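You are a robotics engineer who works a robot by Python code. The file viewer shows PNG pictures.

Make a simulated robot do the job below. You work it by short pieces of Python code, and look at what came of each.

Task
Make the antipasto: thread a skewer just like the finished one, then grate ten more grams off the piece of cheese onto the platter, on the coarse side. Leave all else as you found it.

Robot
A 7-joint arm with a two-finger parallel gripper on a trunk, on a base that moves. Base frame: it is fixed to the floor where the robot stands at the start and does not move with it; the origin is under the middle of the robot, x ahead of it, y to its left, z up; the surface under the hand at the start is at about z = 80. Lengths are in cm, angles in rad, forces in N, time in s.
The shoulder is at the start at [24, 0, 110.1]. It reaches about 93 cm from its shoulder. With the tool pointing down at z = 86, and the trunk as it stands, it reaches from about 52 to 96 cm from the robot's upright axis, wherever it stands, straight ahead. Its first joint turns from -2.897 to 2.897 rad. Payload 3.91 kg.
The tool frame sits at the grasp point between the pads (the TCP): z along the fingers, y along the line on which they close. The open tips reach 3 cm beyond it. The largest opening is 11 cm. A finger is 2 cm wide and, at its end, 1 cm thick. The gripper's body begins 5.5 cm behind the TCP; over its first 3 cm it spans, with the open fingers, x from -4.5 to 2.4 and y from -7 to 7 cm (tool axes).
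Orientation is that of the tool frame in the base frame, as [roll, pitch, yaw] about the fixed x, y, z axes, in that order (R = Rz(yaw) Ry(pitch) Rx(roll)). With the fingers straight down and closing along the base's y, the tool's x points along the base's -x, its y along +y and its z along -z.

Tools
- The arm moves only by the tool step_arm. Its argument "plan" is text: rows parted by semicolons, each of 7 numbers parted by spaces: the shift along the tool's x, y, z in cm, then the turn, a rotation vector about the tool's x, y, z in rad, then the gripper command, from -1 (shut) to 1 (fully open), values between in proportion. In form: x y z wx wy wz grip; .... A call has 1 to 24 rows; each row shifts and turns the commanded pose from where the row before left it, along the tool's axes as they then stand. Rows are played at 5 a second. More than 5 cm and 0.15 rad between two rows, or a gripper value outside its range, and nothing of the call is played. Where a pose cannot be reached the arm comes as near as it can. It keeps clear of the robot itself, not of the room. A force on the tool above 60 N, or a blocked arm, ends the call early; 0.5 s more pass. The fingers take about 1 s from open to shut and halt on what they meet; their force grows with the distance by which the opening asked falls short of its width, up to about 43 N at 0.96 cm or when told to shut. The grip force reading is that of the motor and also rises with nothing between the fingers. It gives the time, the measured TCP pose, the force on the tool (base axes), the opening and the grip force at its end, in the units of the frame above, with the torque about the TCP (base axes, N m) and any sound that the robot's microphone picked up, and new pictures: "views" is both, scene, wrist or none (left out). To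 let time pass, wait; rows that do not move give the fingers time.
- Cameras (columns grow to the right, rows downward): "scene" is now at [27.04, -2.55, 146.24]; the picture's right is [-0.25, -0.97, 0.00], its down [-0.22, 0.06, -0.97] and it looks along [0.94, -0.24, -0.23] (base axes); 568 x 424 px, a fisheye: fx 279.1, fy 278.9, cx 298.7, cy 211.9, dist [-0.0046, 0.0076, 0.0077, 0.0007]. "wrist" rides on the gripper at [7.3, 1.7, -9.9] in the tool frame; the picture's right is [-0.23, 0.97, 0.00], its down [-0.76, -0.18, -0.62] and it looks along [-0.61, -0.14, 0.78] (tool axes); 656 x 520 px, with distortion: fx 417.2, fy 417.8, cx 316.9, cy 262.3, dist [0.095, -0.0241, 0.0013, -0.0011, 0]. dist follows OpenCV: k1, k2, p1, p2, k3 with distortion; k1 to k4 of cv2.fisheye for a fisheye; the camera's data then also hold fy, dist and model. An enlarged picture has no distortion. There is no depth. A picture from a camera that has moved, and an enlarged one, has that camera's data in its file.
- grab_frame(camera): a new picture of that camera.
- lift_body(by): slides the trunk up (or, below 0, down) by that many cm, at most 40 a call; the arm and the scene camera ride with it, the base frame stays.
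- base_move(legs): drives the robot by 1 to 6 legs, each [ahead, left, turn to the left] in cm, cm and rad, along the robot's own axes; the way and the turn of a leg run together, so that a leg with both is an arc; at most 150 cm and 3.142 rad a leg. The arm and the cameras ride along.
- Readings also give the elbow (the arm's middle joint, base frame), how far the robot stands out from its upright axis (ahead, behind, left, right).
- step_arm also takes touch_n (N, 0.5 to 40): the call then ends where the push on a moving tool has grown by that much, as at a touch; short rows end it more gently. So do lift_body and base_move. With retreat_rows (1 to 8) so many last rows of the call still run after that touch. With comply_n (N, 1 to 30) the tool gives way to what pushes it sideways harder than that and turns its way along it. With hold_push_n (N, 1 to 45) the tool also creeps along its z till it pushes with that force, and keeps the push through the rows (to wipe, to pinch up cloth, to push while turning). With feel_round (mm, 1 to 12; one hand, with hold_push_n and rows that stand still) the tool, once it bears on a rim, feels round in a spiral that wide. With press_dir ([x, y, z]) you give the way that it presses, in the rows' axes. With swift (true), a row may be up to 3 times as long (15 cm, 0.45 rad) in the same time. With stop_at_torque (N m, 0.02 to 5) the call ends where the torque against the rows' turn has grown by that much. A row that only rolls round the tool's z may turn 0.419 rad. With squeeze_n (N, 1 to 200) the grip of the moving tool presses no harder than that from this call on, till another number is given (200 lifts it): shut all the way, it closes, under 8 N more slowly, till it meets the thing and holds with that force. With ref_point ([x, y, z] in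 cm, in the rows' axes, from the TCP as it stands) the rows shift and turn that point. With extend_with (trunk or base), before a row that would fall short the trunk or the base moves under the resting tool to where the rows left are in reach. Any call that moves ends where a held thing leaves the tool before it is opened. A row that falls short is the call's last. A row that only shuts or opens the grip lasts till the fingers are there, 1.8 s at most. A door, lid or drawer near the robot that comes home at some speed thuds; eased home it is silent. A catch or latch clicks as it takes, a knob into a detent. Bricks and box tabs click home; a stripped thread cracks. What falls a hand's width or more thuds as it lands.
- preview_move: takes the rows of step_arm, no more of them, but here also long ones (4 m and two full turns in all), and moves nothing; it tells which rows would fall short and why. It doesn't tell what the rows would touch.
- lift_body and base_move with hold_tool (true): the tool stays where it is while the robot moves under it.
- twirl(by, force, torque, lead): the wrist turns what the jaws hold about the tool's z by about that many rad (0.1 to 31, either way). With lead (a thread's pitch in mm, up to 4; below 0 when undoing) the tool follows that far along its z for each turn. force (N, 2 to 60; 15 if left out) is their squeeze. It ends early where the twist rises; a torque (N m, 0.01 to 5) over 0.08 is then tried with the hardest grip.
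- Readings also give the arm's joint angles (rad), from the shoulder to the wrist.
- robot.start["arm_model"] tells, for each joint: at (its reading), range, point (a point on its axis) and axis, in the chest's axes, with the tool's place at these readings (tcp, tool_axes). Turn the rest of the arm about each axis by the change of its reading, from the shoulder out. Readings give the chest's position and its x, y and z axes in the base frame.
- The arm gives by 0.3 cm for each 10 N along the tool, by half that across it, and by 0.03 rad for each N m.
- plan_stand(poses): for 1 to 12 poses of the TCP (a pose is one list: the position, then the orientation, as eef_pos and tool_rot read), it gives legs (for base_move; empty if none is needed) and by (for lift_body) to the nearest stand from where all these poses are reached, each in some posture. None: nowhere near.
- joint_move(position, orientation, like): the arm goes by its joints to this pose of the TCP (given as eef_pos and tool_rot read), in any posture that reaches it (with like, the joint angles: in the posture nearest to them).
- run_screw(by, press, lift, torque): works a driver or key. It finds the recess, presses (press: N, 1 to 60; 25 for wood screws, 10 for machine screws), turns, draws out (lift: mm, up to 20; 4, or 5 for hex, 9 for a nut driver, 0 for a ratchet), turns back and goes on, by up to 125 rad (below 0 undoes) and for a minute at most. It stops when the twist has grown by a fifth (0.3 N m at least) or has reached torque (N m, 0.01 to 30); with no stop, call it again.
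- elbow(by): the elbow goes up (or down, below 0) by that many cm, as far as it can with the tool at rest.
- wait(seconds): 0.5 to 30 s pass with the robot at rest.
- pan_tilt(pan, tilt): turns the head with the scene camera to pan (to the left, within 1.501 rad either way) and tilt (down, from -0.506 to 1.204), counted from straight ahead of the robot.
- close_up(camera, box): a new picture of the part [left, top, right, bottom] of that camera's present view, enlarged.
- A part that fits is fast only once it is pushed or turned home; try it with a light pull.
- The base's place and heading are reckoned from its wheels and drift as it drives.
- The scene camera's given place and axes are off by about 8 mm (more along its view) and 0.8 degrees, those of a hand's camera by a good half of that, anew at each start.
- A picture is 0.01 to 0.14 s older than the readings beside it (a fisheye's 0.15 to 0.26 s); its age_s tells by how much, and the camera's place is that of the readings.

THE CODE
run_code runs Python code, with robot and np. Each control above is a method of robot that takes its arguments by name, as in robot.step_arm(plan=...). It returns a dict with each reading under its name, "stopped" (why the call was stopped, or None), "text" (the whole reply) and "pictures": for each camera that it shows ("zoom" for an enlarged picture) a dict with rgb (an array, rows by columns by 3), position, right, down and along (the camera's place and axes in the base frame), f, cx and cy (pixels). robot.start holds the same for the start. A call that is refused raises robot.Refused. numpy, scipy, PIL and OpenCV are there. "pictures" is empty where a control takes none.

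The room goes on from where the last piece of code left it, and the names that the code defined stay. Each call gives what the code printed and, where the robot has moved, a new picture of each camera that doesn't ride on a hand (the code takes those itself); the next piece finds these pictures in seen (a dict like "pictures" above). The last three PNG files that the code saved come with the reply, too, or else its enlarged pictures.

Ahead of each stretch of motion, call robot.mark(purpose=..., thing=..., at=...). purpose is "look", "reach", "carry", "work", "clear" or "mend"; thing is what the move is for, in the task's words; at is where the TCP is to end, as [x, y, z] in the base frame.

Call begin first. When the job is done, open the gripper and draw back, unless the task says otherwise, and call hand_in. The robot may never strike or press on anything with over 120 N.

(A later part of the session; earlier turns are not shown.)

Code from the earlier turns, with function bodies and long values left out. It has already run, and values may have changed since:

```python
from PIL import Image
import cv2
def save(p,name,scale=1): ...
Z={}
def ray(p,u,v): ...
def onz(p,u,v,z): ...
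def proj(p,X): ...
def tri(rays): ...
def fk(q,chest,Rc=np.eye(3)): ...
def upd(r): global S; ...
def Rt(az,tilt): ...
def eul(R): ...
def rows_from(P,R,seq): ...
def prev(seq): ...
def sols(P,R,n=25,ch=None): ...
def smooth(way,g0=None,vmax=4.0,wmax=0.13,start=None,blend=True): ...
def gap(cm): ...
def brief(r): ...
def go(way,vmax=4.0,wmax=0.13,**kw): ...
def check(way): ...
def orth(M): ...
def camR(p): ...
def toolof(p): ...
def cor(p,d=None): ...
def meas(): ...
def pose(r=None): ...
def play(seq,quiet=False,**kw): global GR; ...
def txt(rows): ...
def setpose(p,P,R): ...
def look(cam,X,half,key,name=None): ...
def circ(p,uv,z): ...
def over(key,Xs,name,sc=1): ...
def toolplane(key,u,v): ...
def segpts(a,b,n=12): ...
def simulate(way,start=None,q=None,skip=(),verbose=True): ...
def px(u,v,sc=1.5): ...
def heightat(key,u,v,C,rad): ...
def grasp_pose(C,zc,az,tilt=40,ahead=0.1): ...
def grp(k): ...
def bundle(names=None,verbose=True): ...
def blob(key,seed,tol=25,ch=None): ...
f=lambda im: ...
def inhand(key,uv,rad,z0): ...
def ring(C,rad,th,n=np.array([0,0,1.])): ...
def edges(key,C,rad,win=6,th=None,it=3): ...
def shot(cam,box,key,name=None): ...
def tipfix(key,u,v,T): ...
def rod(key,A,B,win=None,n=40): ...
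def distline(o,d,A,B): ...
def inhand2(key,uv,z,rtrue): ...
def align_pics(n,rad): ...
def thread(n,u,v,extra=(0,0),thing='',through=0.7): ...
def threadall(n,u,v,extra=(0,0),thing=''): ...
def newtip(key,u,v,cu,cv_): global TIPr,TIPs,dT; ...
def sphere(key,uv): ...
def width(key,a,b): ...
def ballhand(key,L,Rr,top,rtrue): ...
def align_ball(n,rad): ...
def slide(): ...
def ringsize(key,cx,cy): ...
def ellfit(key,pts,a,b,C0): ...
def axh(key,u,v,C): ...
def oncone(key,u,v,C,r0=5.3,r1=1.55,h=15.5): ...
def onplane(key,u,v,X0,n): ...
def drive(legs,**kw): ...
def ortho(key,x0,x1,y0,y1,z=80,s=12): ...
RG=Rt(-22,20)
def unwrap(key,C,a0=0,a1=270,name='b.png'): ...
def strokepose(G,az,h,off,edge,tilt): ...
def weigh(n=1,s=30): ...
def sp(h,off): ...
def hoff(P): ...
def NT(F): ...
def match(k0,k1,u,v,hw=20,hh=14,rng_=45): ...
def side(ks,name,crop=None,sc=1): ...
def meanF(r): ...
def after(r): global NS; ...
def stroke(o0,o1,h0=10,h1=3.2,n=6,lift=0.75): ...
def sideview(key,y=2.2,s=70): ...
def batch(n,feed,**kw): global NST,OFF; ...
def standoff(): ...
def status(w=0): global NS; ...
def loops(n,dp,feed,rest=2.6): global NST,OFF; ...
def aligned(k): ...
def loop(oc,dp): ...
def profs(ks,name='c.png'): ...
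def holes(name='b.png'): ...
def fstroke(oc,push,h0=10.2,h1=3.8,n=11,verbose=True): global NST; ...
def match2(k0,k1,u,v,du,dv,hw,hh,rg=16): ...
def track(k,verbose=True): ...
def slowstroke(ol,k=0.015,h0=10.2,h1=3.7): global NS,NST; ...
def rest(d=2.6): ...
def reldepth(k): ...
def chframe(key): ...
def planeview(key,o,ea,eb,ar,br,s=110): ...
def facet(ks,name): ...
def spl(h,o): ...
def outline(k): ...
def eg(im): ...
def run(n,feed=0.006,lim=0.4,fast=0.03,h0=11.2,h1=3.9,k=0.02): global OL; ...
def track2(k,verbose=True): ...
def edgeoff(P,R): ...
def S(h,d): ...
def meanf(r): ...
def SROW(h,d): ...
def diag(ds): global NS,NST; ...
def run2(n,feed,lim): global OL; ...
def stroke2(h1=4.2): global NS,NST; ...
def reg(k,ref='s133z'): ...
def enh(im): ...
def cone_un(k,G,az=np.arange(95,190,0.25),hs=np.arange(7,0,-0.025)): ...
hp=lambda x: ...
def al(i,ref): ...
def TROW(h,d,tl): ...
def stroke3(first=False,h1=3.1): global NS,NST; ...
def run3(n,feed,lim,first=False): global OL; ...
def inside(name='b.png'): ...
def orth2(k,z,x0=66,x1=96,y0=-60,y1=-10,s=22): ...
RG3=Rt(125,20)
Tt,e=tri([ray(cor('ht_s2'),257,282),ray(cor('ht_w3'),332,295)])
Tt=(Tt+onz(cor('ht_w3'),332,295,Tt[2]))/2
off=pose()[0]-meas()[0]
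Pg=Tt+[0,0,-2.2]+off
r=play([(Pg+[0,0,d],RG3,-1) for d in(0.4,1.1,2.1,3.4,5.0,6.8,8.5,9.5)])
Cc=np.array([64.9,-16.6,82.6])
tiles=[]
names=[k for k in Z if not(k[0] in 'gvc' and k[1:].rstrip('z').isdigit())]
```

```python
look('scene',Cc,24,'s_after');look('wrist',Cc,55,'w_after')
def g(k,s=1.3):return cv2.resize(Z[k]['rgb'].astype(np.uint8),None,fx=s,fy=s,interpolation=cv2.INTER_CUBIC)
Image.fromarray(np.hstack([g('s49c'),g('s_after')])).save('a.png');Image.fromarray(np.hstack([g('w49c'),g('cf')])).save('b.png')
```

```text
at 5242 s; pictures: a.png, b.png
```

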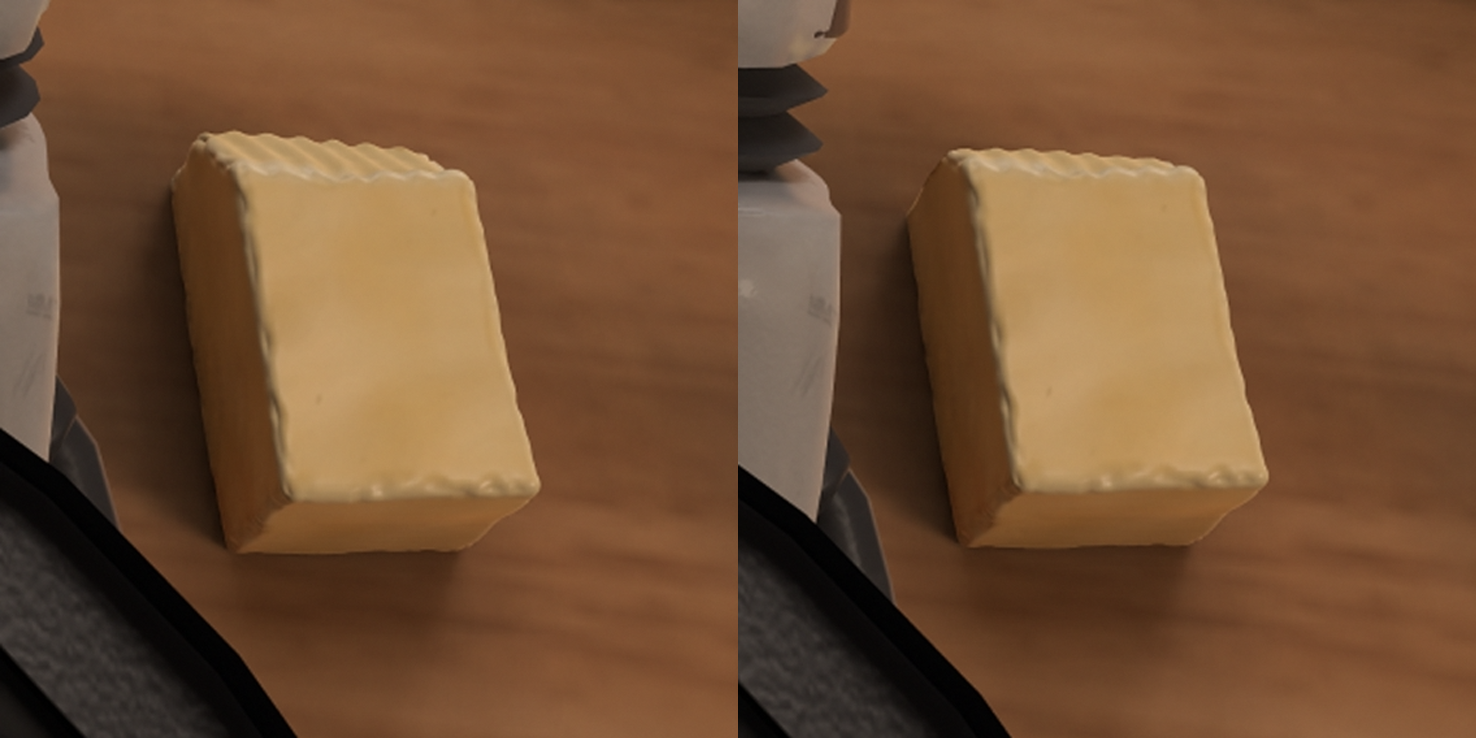

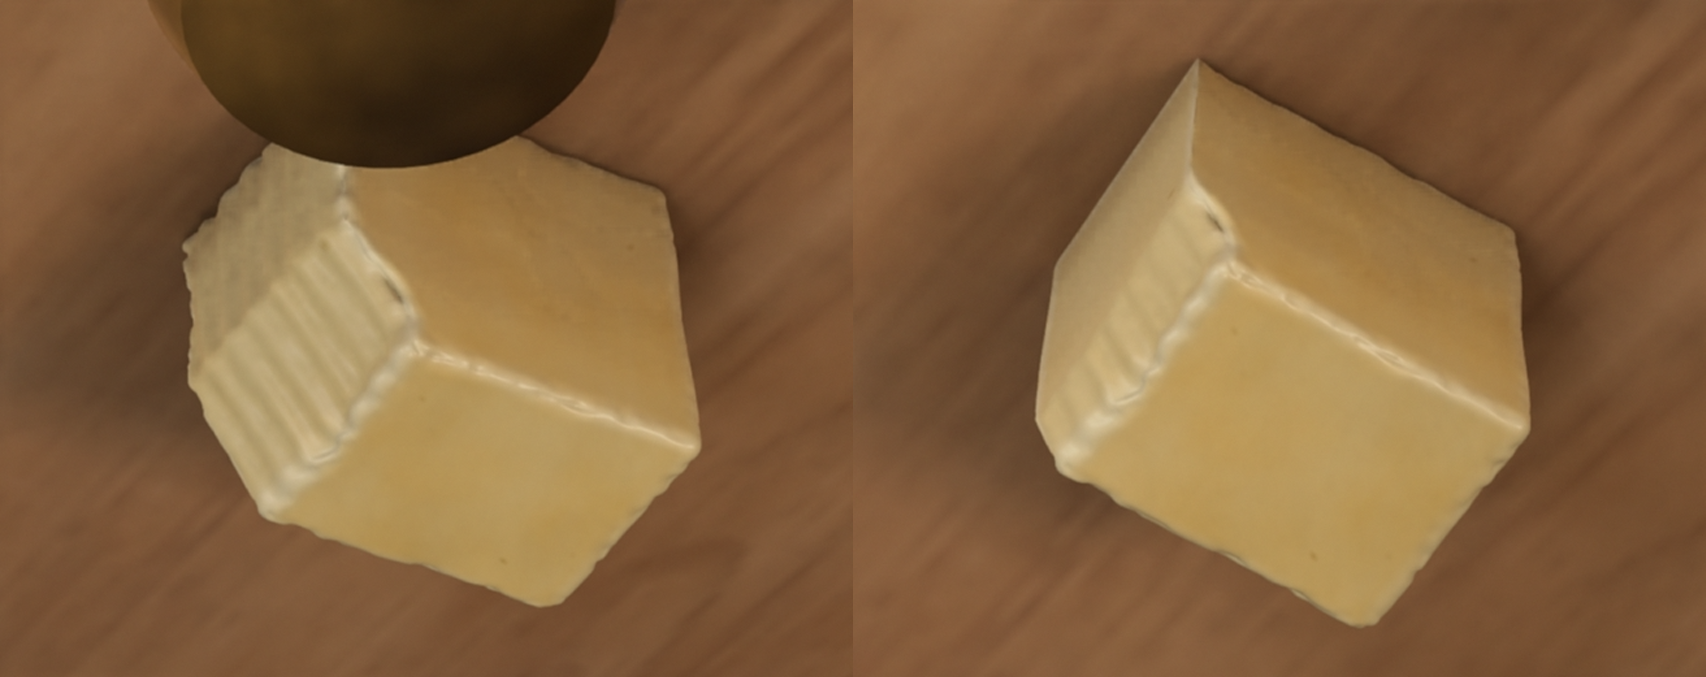

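```python
Pq=np.array([117.1,-29.4,102.1])
wg=[(np.array([92,-39,111.5]),Rt(75,20),-1),(np.array([105,-35,109.5]),Rt(22,20),-1),(Pq+[-0.8,-0.3,4.5],RG,-1),(Pq+[0,0,1.3],RG,-1)]
simulate(wg,skip=('gr','grb','grc'));prev(wg+[(Pq,RG,1)])
robot.mark(purpose='carry',thing='grater',at=list(map(float,Pq)))
r=go(wg,vmax=3.0,wmax=0.14)
look('scene',[116.7,-29.3,90],45,'gp');save(Z['gp'],'a.png',1.5);save(Z['gr'],'b.png',1.2);save(Z['s44g'],'c.png',1.2)
```

```text
rows 22 err 0.0 elbow [ 86.416  -0.27  118.107] min z 118.1 q [-0.087  1.797  1.585  1.011  1.552  1.38   2.59 ] 
  {}
every row is in reach
t 5247.2 pos [117.01, -29.49, 102.71] rot [3.141, 0.35, 2.754] F [0.0, 0.4, -1.7] T [0.0, -0.01, -0.01] gap 2.46 32.8 stop None
  q [-0.087, 1.778, 1.574, 1.016, 1.576, 1.381, 2.585] elbow [86.27, -0.36, 117.43] chest [41.05, 0.15, 110.18]
  > joints allow a turn about the tool's z of: [0.349, -5.585]
  meas-cmd [-0.147 -0.073 -0.715] [ 0.002 -0.001 -0.002]
at 5247 s; pictures: scene, a.png, b.png, c.png
```

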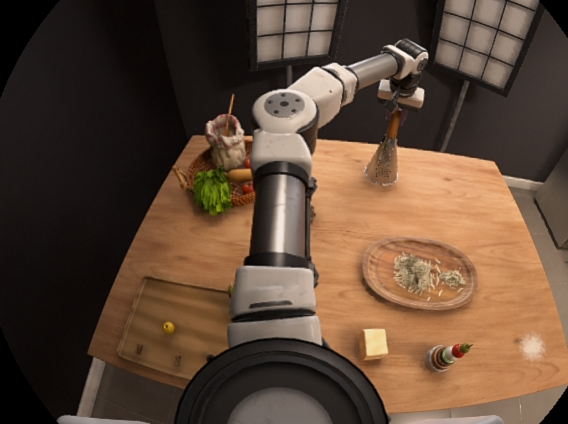

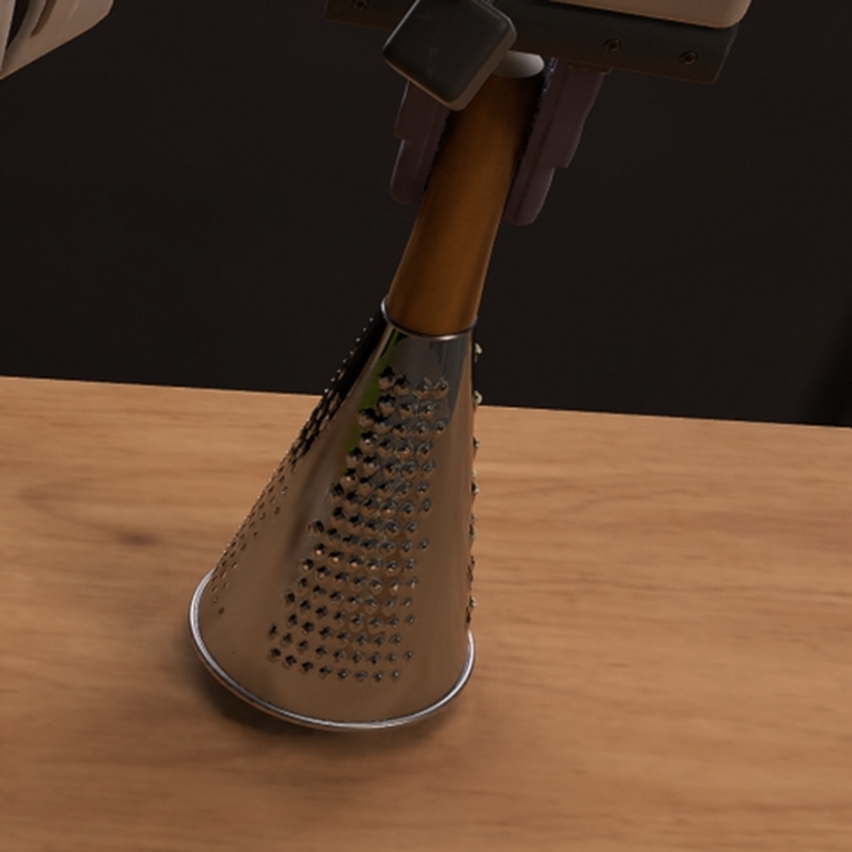

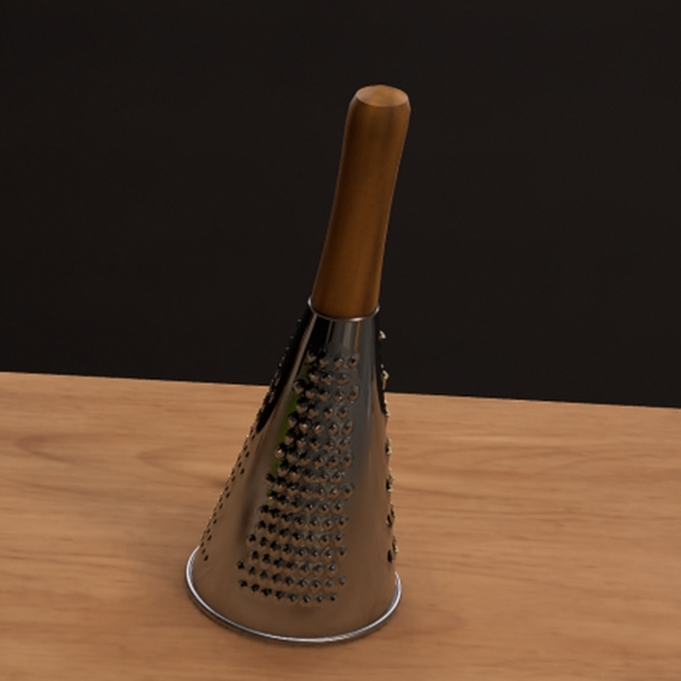

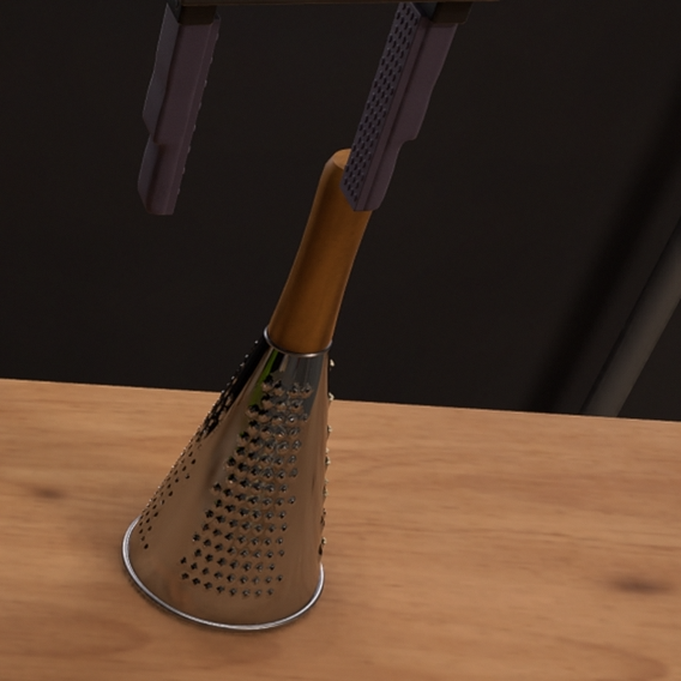

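```python
P,R=pose();r=play([(P+np.array([-0.2,0.2,0])*min(1,d/0.6)-[0,0,d],R,-1) for d in(0.35,0.65,0.85,1.0,1.13,1.26,1.39,1.52,1.65)],touch_n=2.2);print(meas()[0])
r=upd(robot.wait(seconds=0.6));print(meanf(r))
look('scene',[116.7,-29.3,90],45,'gp2');save(Z['gp2'],'a.png',1.3)
```

```text
t 5249.5 pos [116.73, -29.07, 101.42] rot [3.141, 0.347, 2.758] F [0.9, 0.0, 0.2] T [0.02, 0.02, -0.02] gap 2.46 33.3 stop stopped in row 9: the force on the tool changed by as much as was asked; the commanded pose now lies on the row's line, as far along as the tool got
  q [-0.108, 1.765, 1.583, 1.058, 1.585, 1.363, 2.564] elbow [86.64, 0.31, 116.82] chest [41.03, 0.16, 110.18]
  > joints allow a turn about the tool's z of: [0.349, -5.585]
  > stopped in row 9: the force on the tool changed by as much as was asked; the commanded pose now lies on the row's line, as far along as the tool got
  meas-cmd [0. 0. 0.] [0. 0. 0.]
[116.607 -29.129 101.503]
[-0.07, 0.08, 0.28]
at 5250 s; pictures: scene, a.png
```

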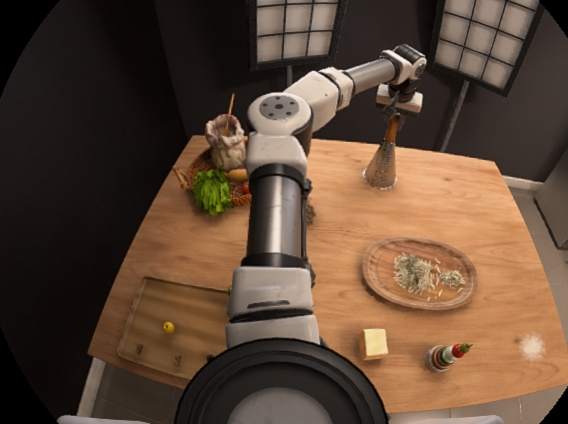

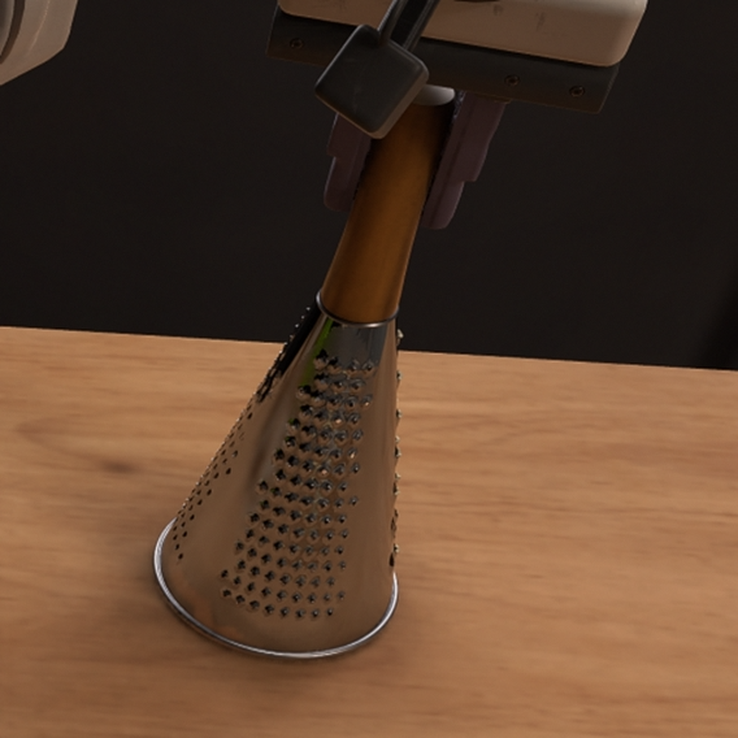

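```python
P,R=pose();wf=[(P-8*R[:,2],R,1),(np.array([101,-24,115.]),Rt(-20,16),1)]
prev(wf)
robot.mark(purpose='clear',thing='grater',at=list(map(float,wf[-1][0])))
r=play([(P,R,gap(6))]+smooth(wf,g0=gap(6),vmax=3.0))
shot('scene',[200,100,560,400],'end');save(Z['end'],'a.png',1.9)
look('scene',[81,-33,81.5],60,'endp');save(Z['endp'],'b.png',1.7)
look('scene',[59.2,-31,88],32,'ends');look('scene',[74,9.4,88],32,'endm');look('scene',[116.7,-29.3,90],45,'endg')
Image.fromarray(np.hstack([Z[k]['rgb'] for k in('endm','ends','endg')]).astype(np.uint8)).save('c.png')
```

```text
every row is in reach
t 5253.2 pos [101.2, -23.79, 114.93] rot [3.141, 0.279, 2.795] F [0.5, -0.1, -0.1] T [0.04, 0.01, 0.0] gap 10.95 0.2 stop None
  q [-0.403, 1.948, 1.293, 1.583, 1.401, 1.651, 2.246] elbow [82.89, 10.25, 124.28] chest [41.04, 0.16, 110.19]
  > joints allow a turn about the tool's z of: [0.698, -5.236]
  meas-cmd [ 0.184  0.148 -0.052] [ 0.    -0.001  0.003]
at 5253 s; pictures: scene, a.png, b.png, c.png
```

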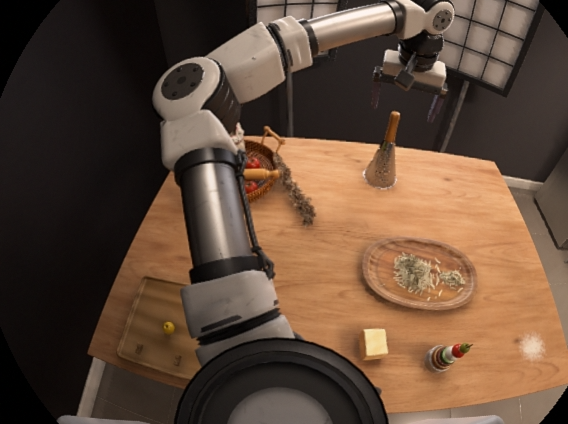

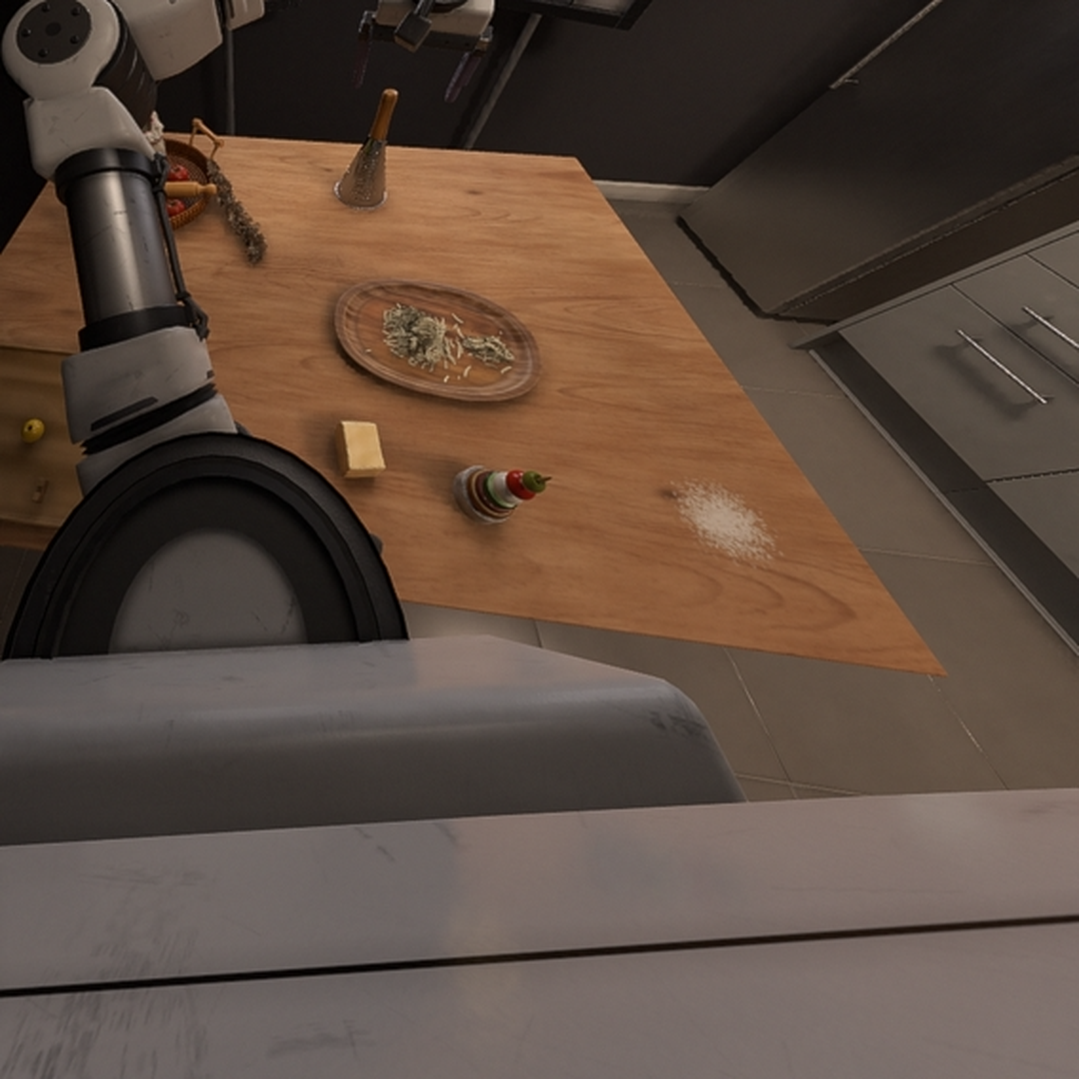

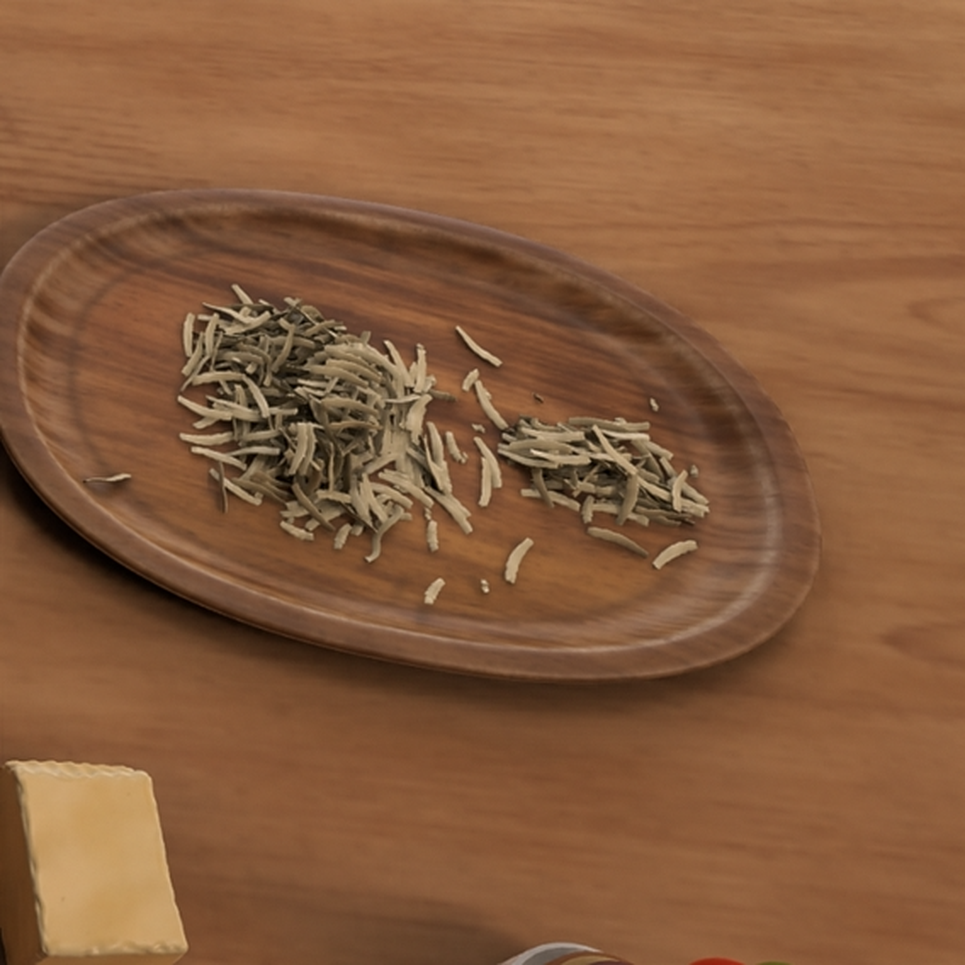

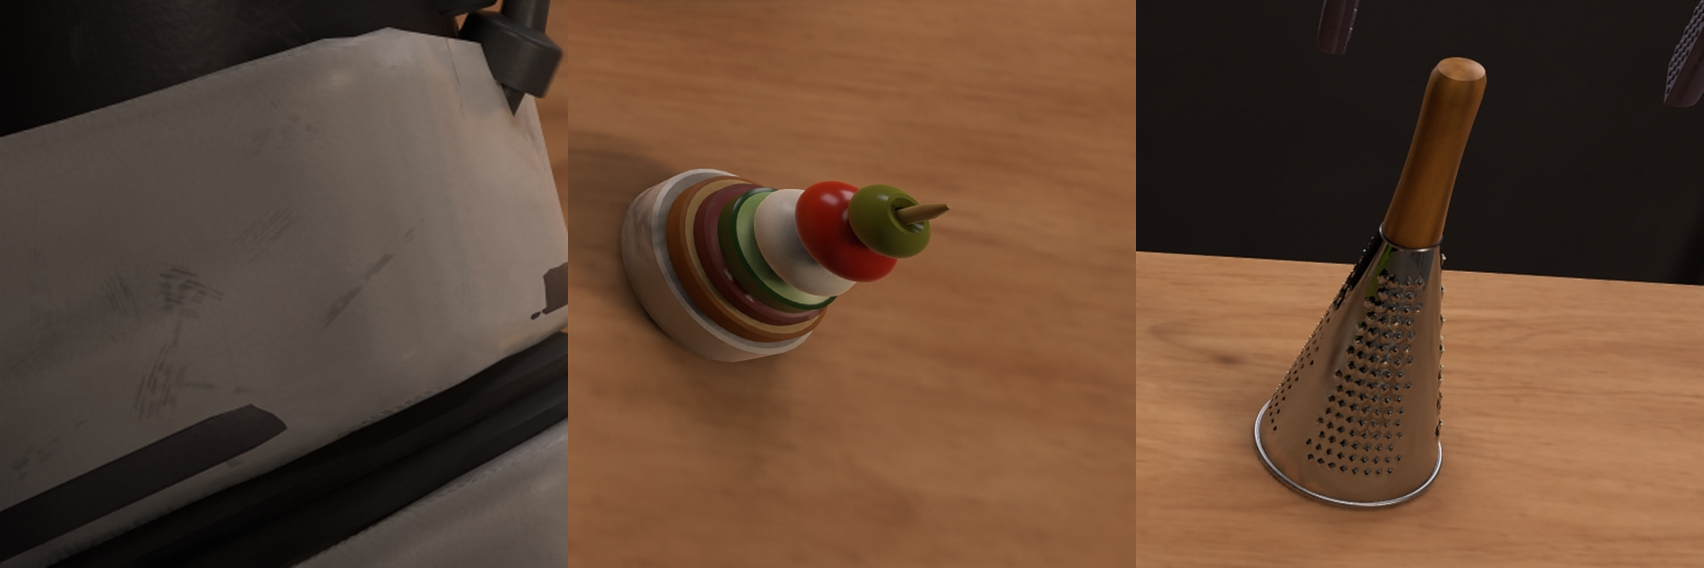

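```python
print('grater top now',onz(cor('endg'),1461-1136,65,103.6),'start',onz(cor('gr'),382/1.2,95/1.2,103.6))
print('base front now',onz(cor('endg'),1356-1136,503,80.15),'start',onz(cor('gr'),300/1.2,638/1.2,80.15))
a=robot.start['pictures']['scene']['rgb'];print(a.shape,Z['all']['rgb'].shape)
Image.fromarray(a.astype(np.uint8)).resize((1136,848)).save('a.png');save(Z['all'],'b.png',1.6)
```

```text
grater top now [117.365 -29.273 103.6  ] start [114.765 -26.25  103.6  ]
base front now [111.647 -28.437  80.15 ] start [109.614 -25.716  80.15 ]
(424, 568, 3) (568, 568, 3)
at 5253 s; pictures: a.png, b.png
```

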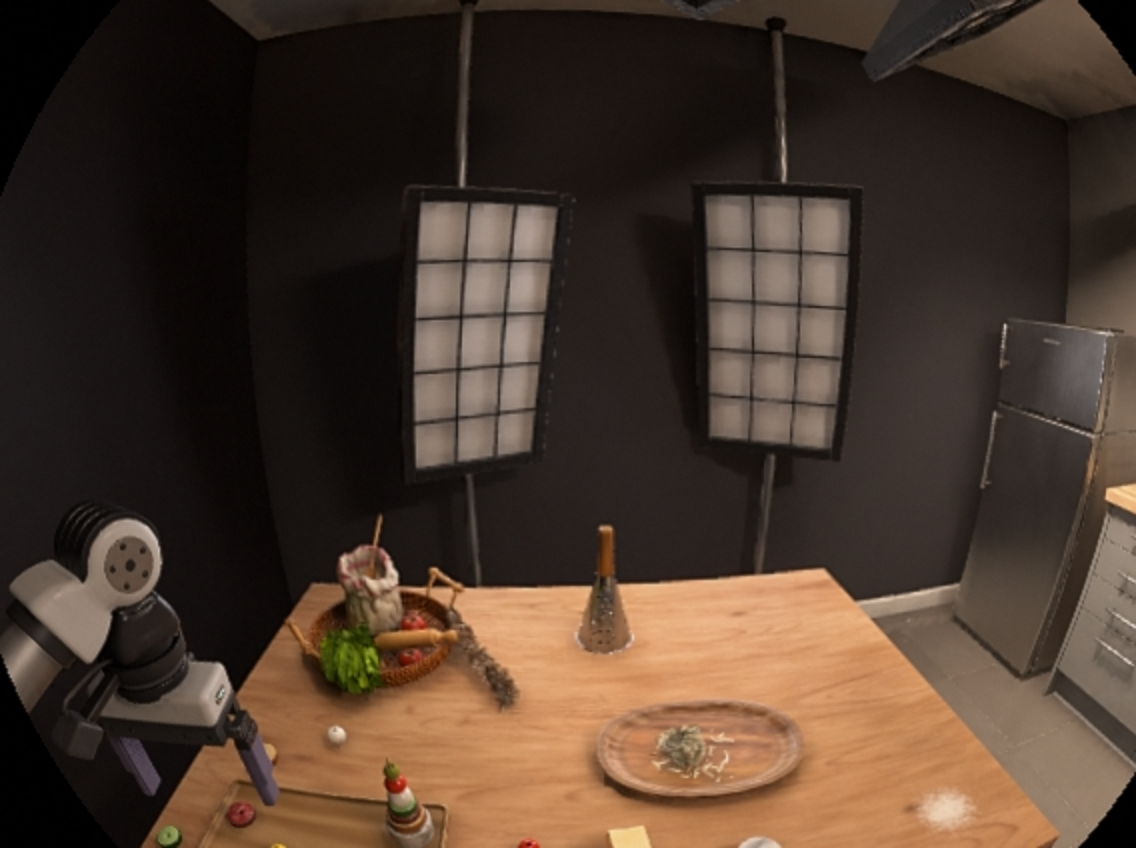

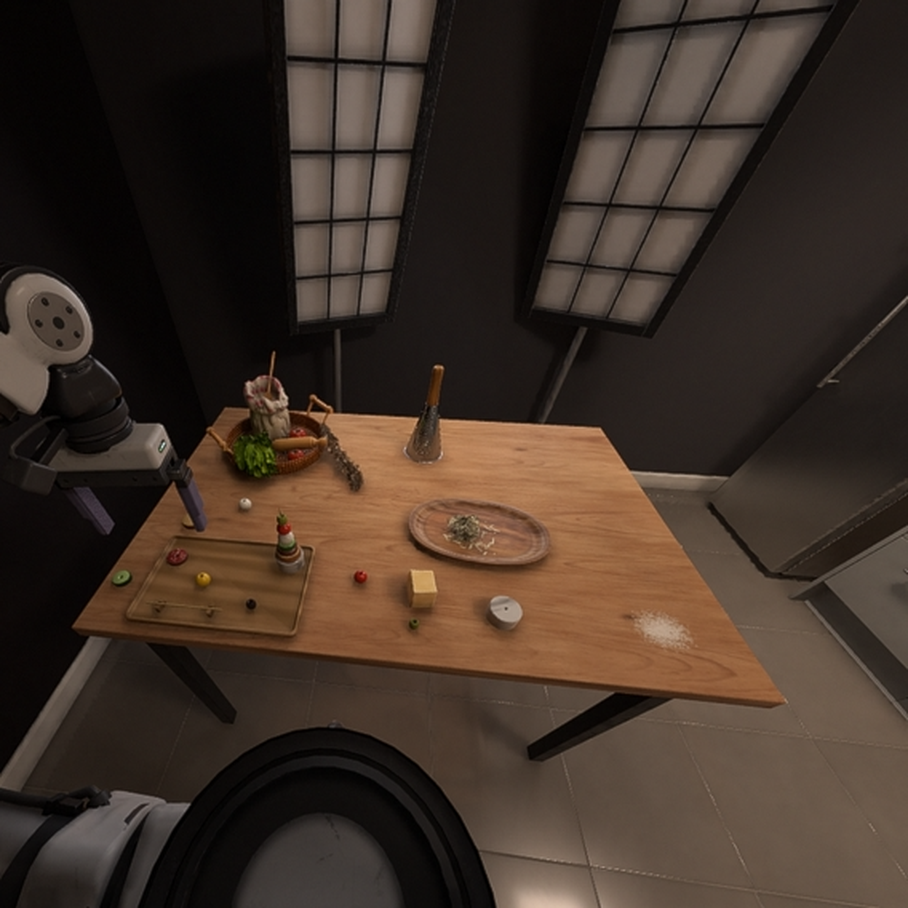

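Request:
hand_in()

```text
Handed in.
```

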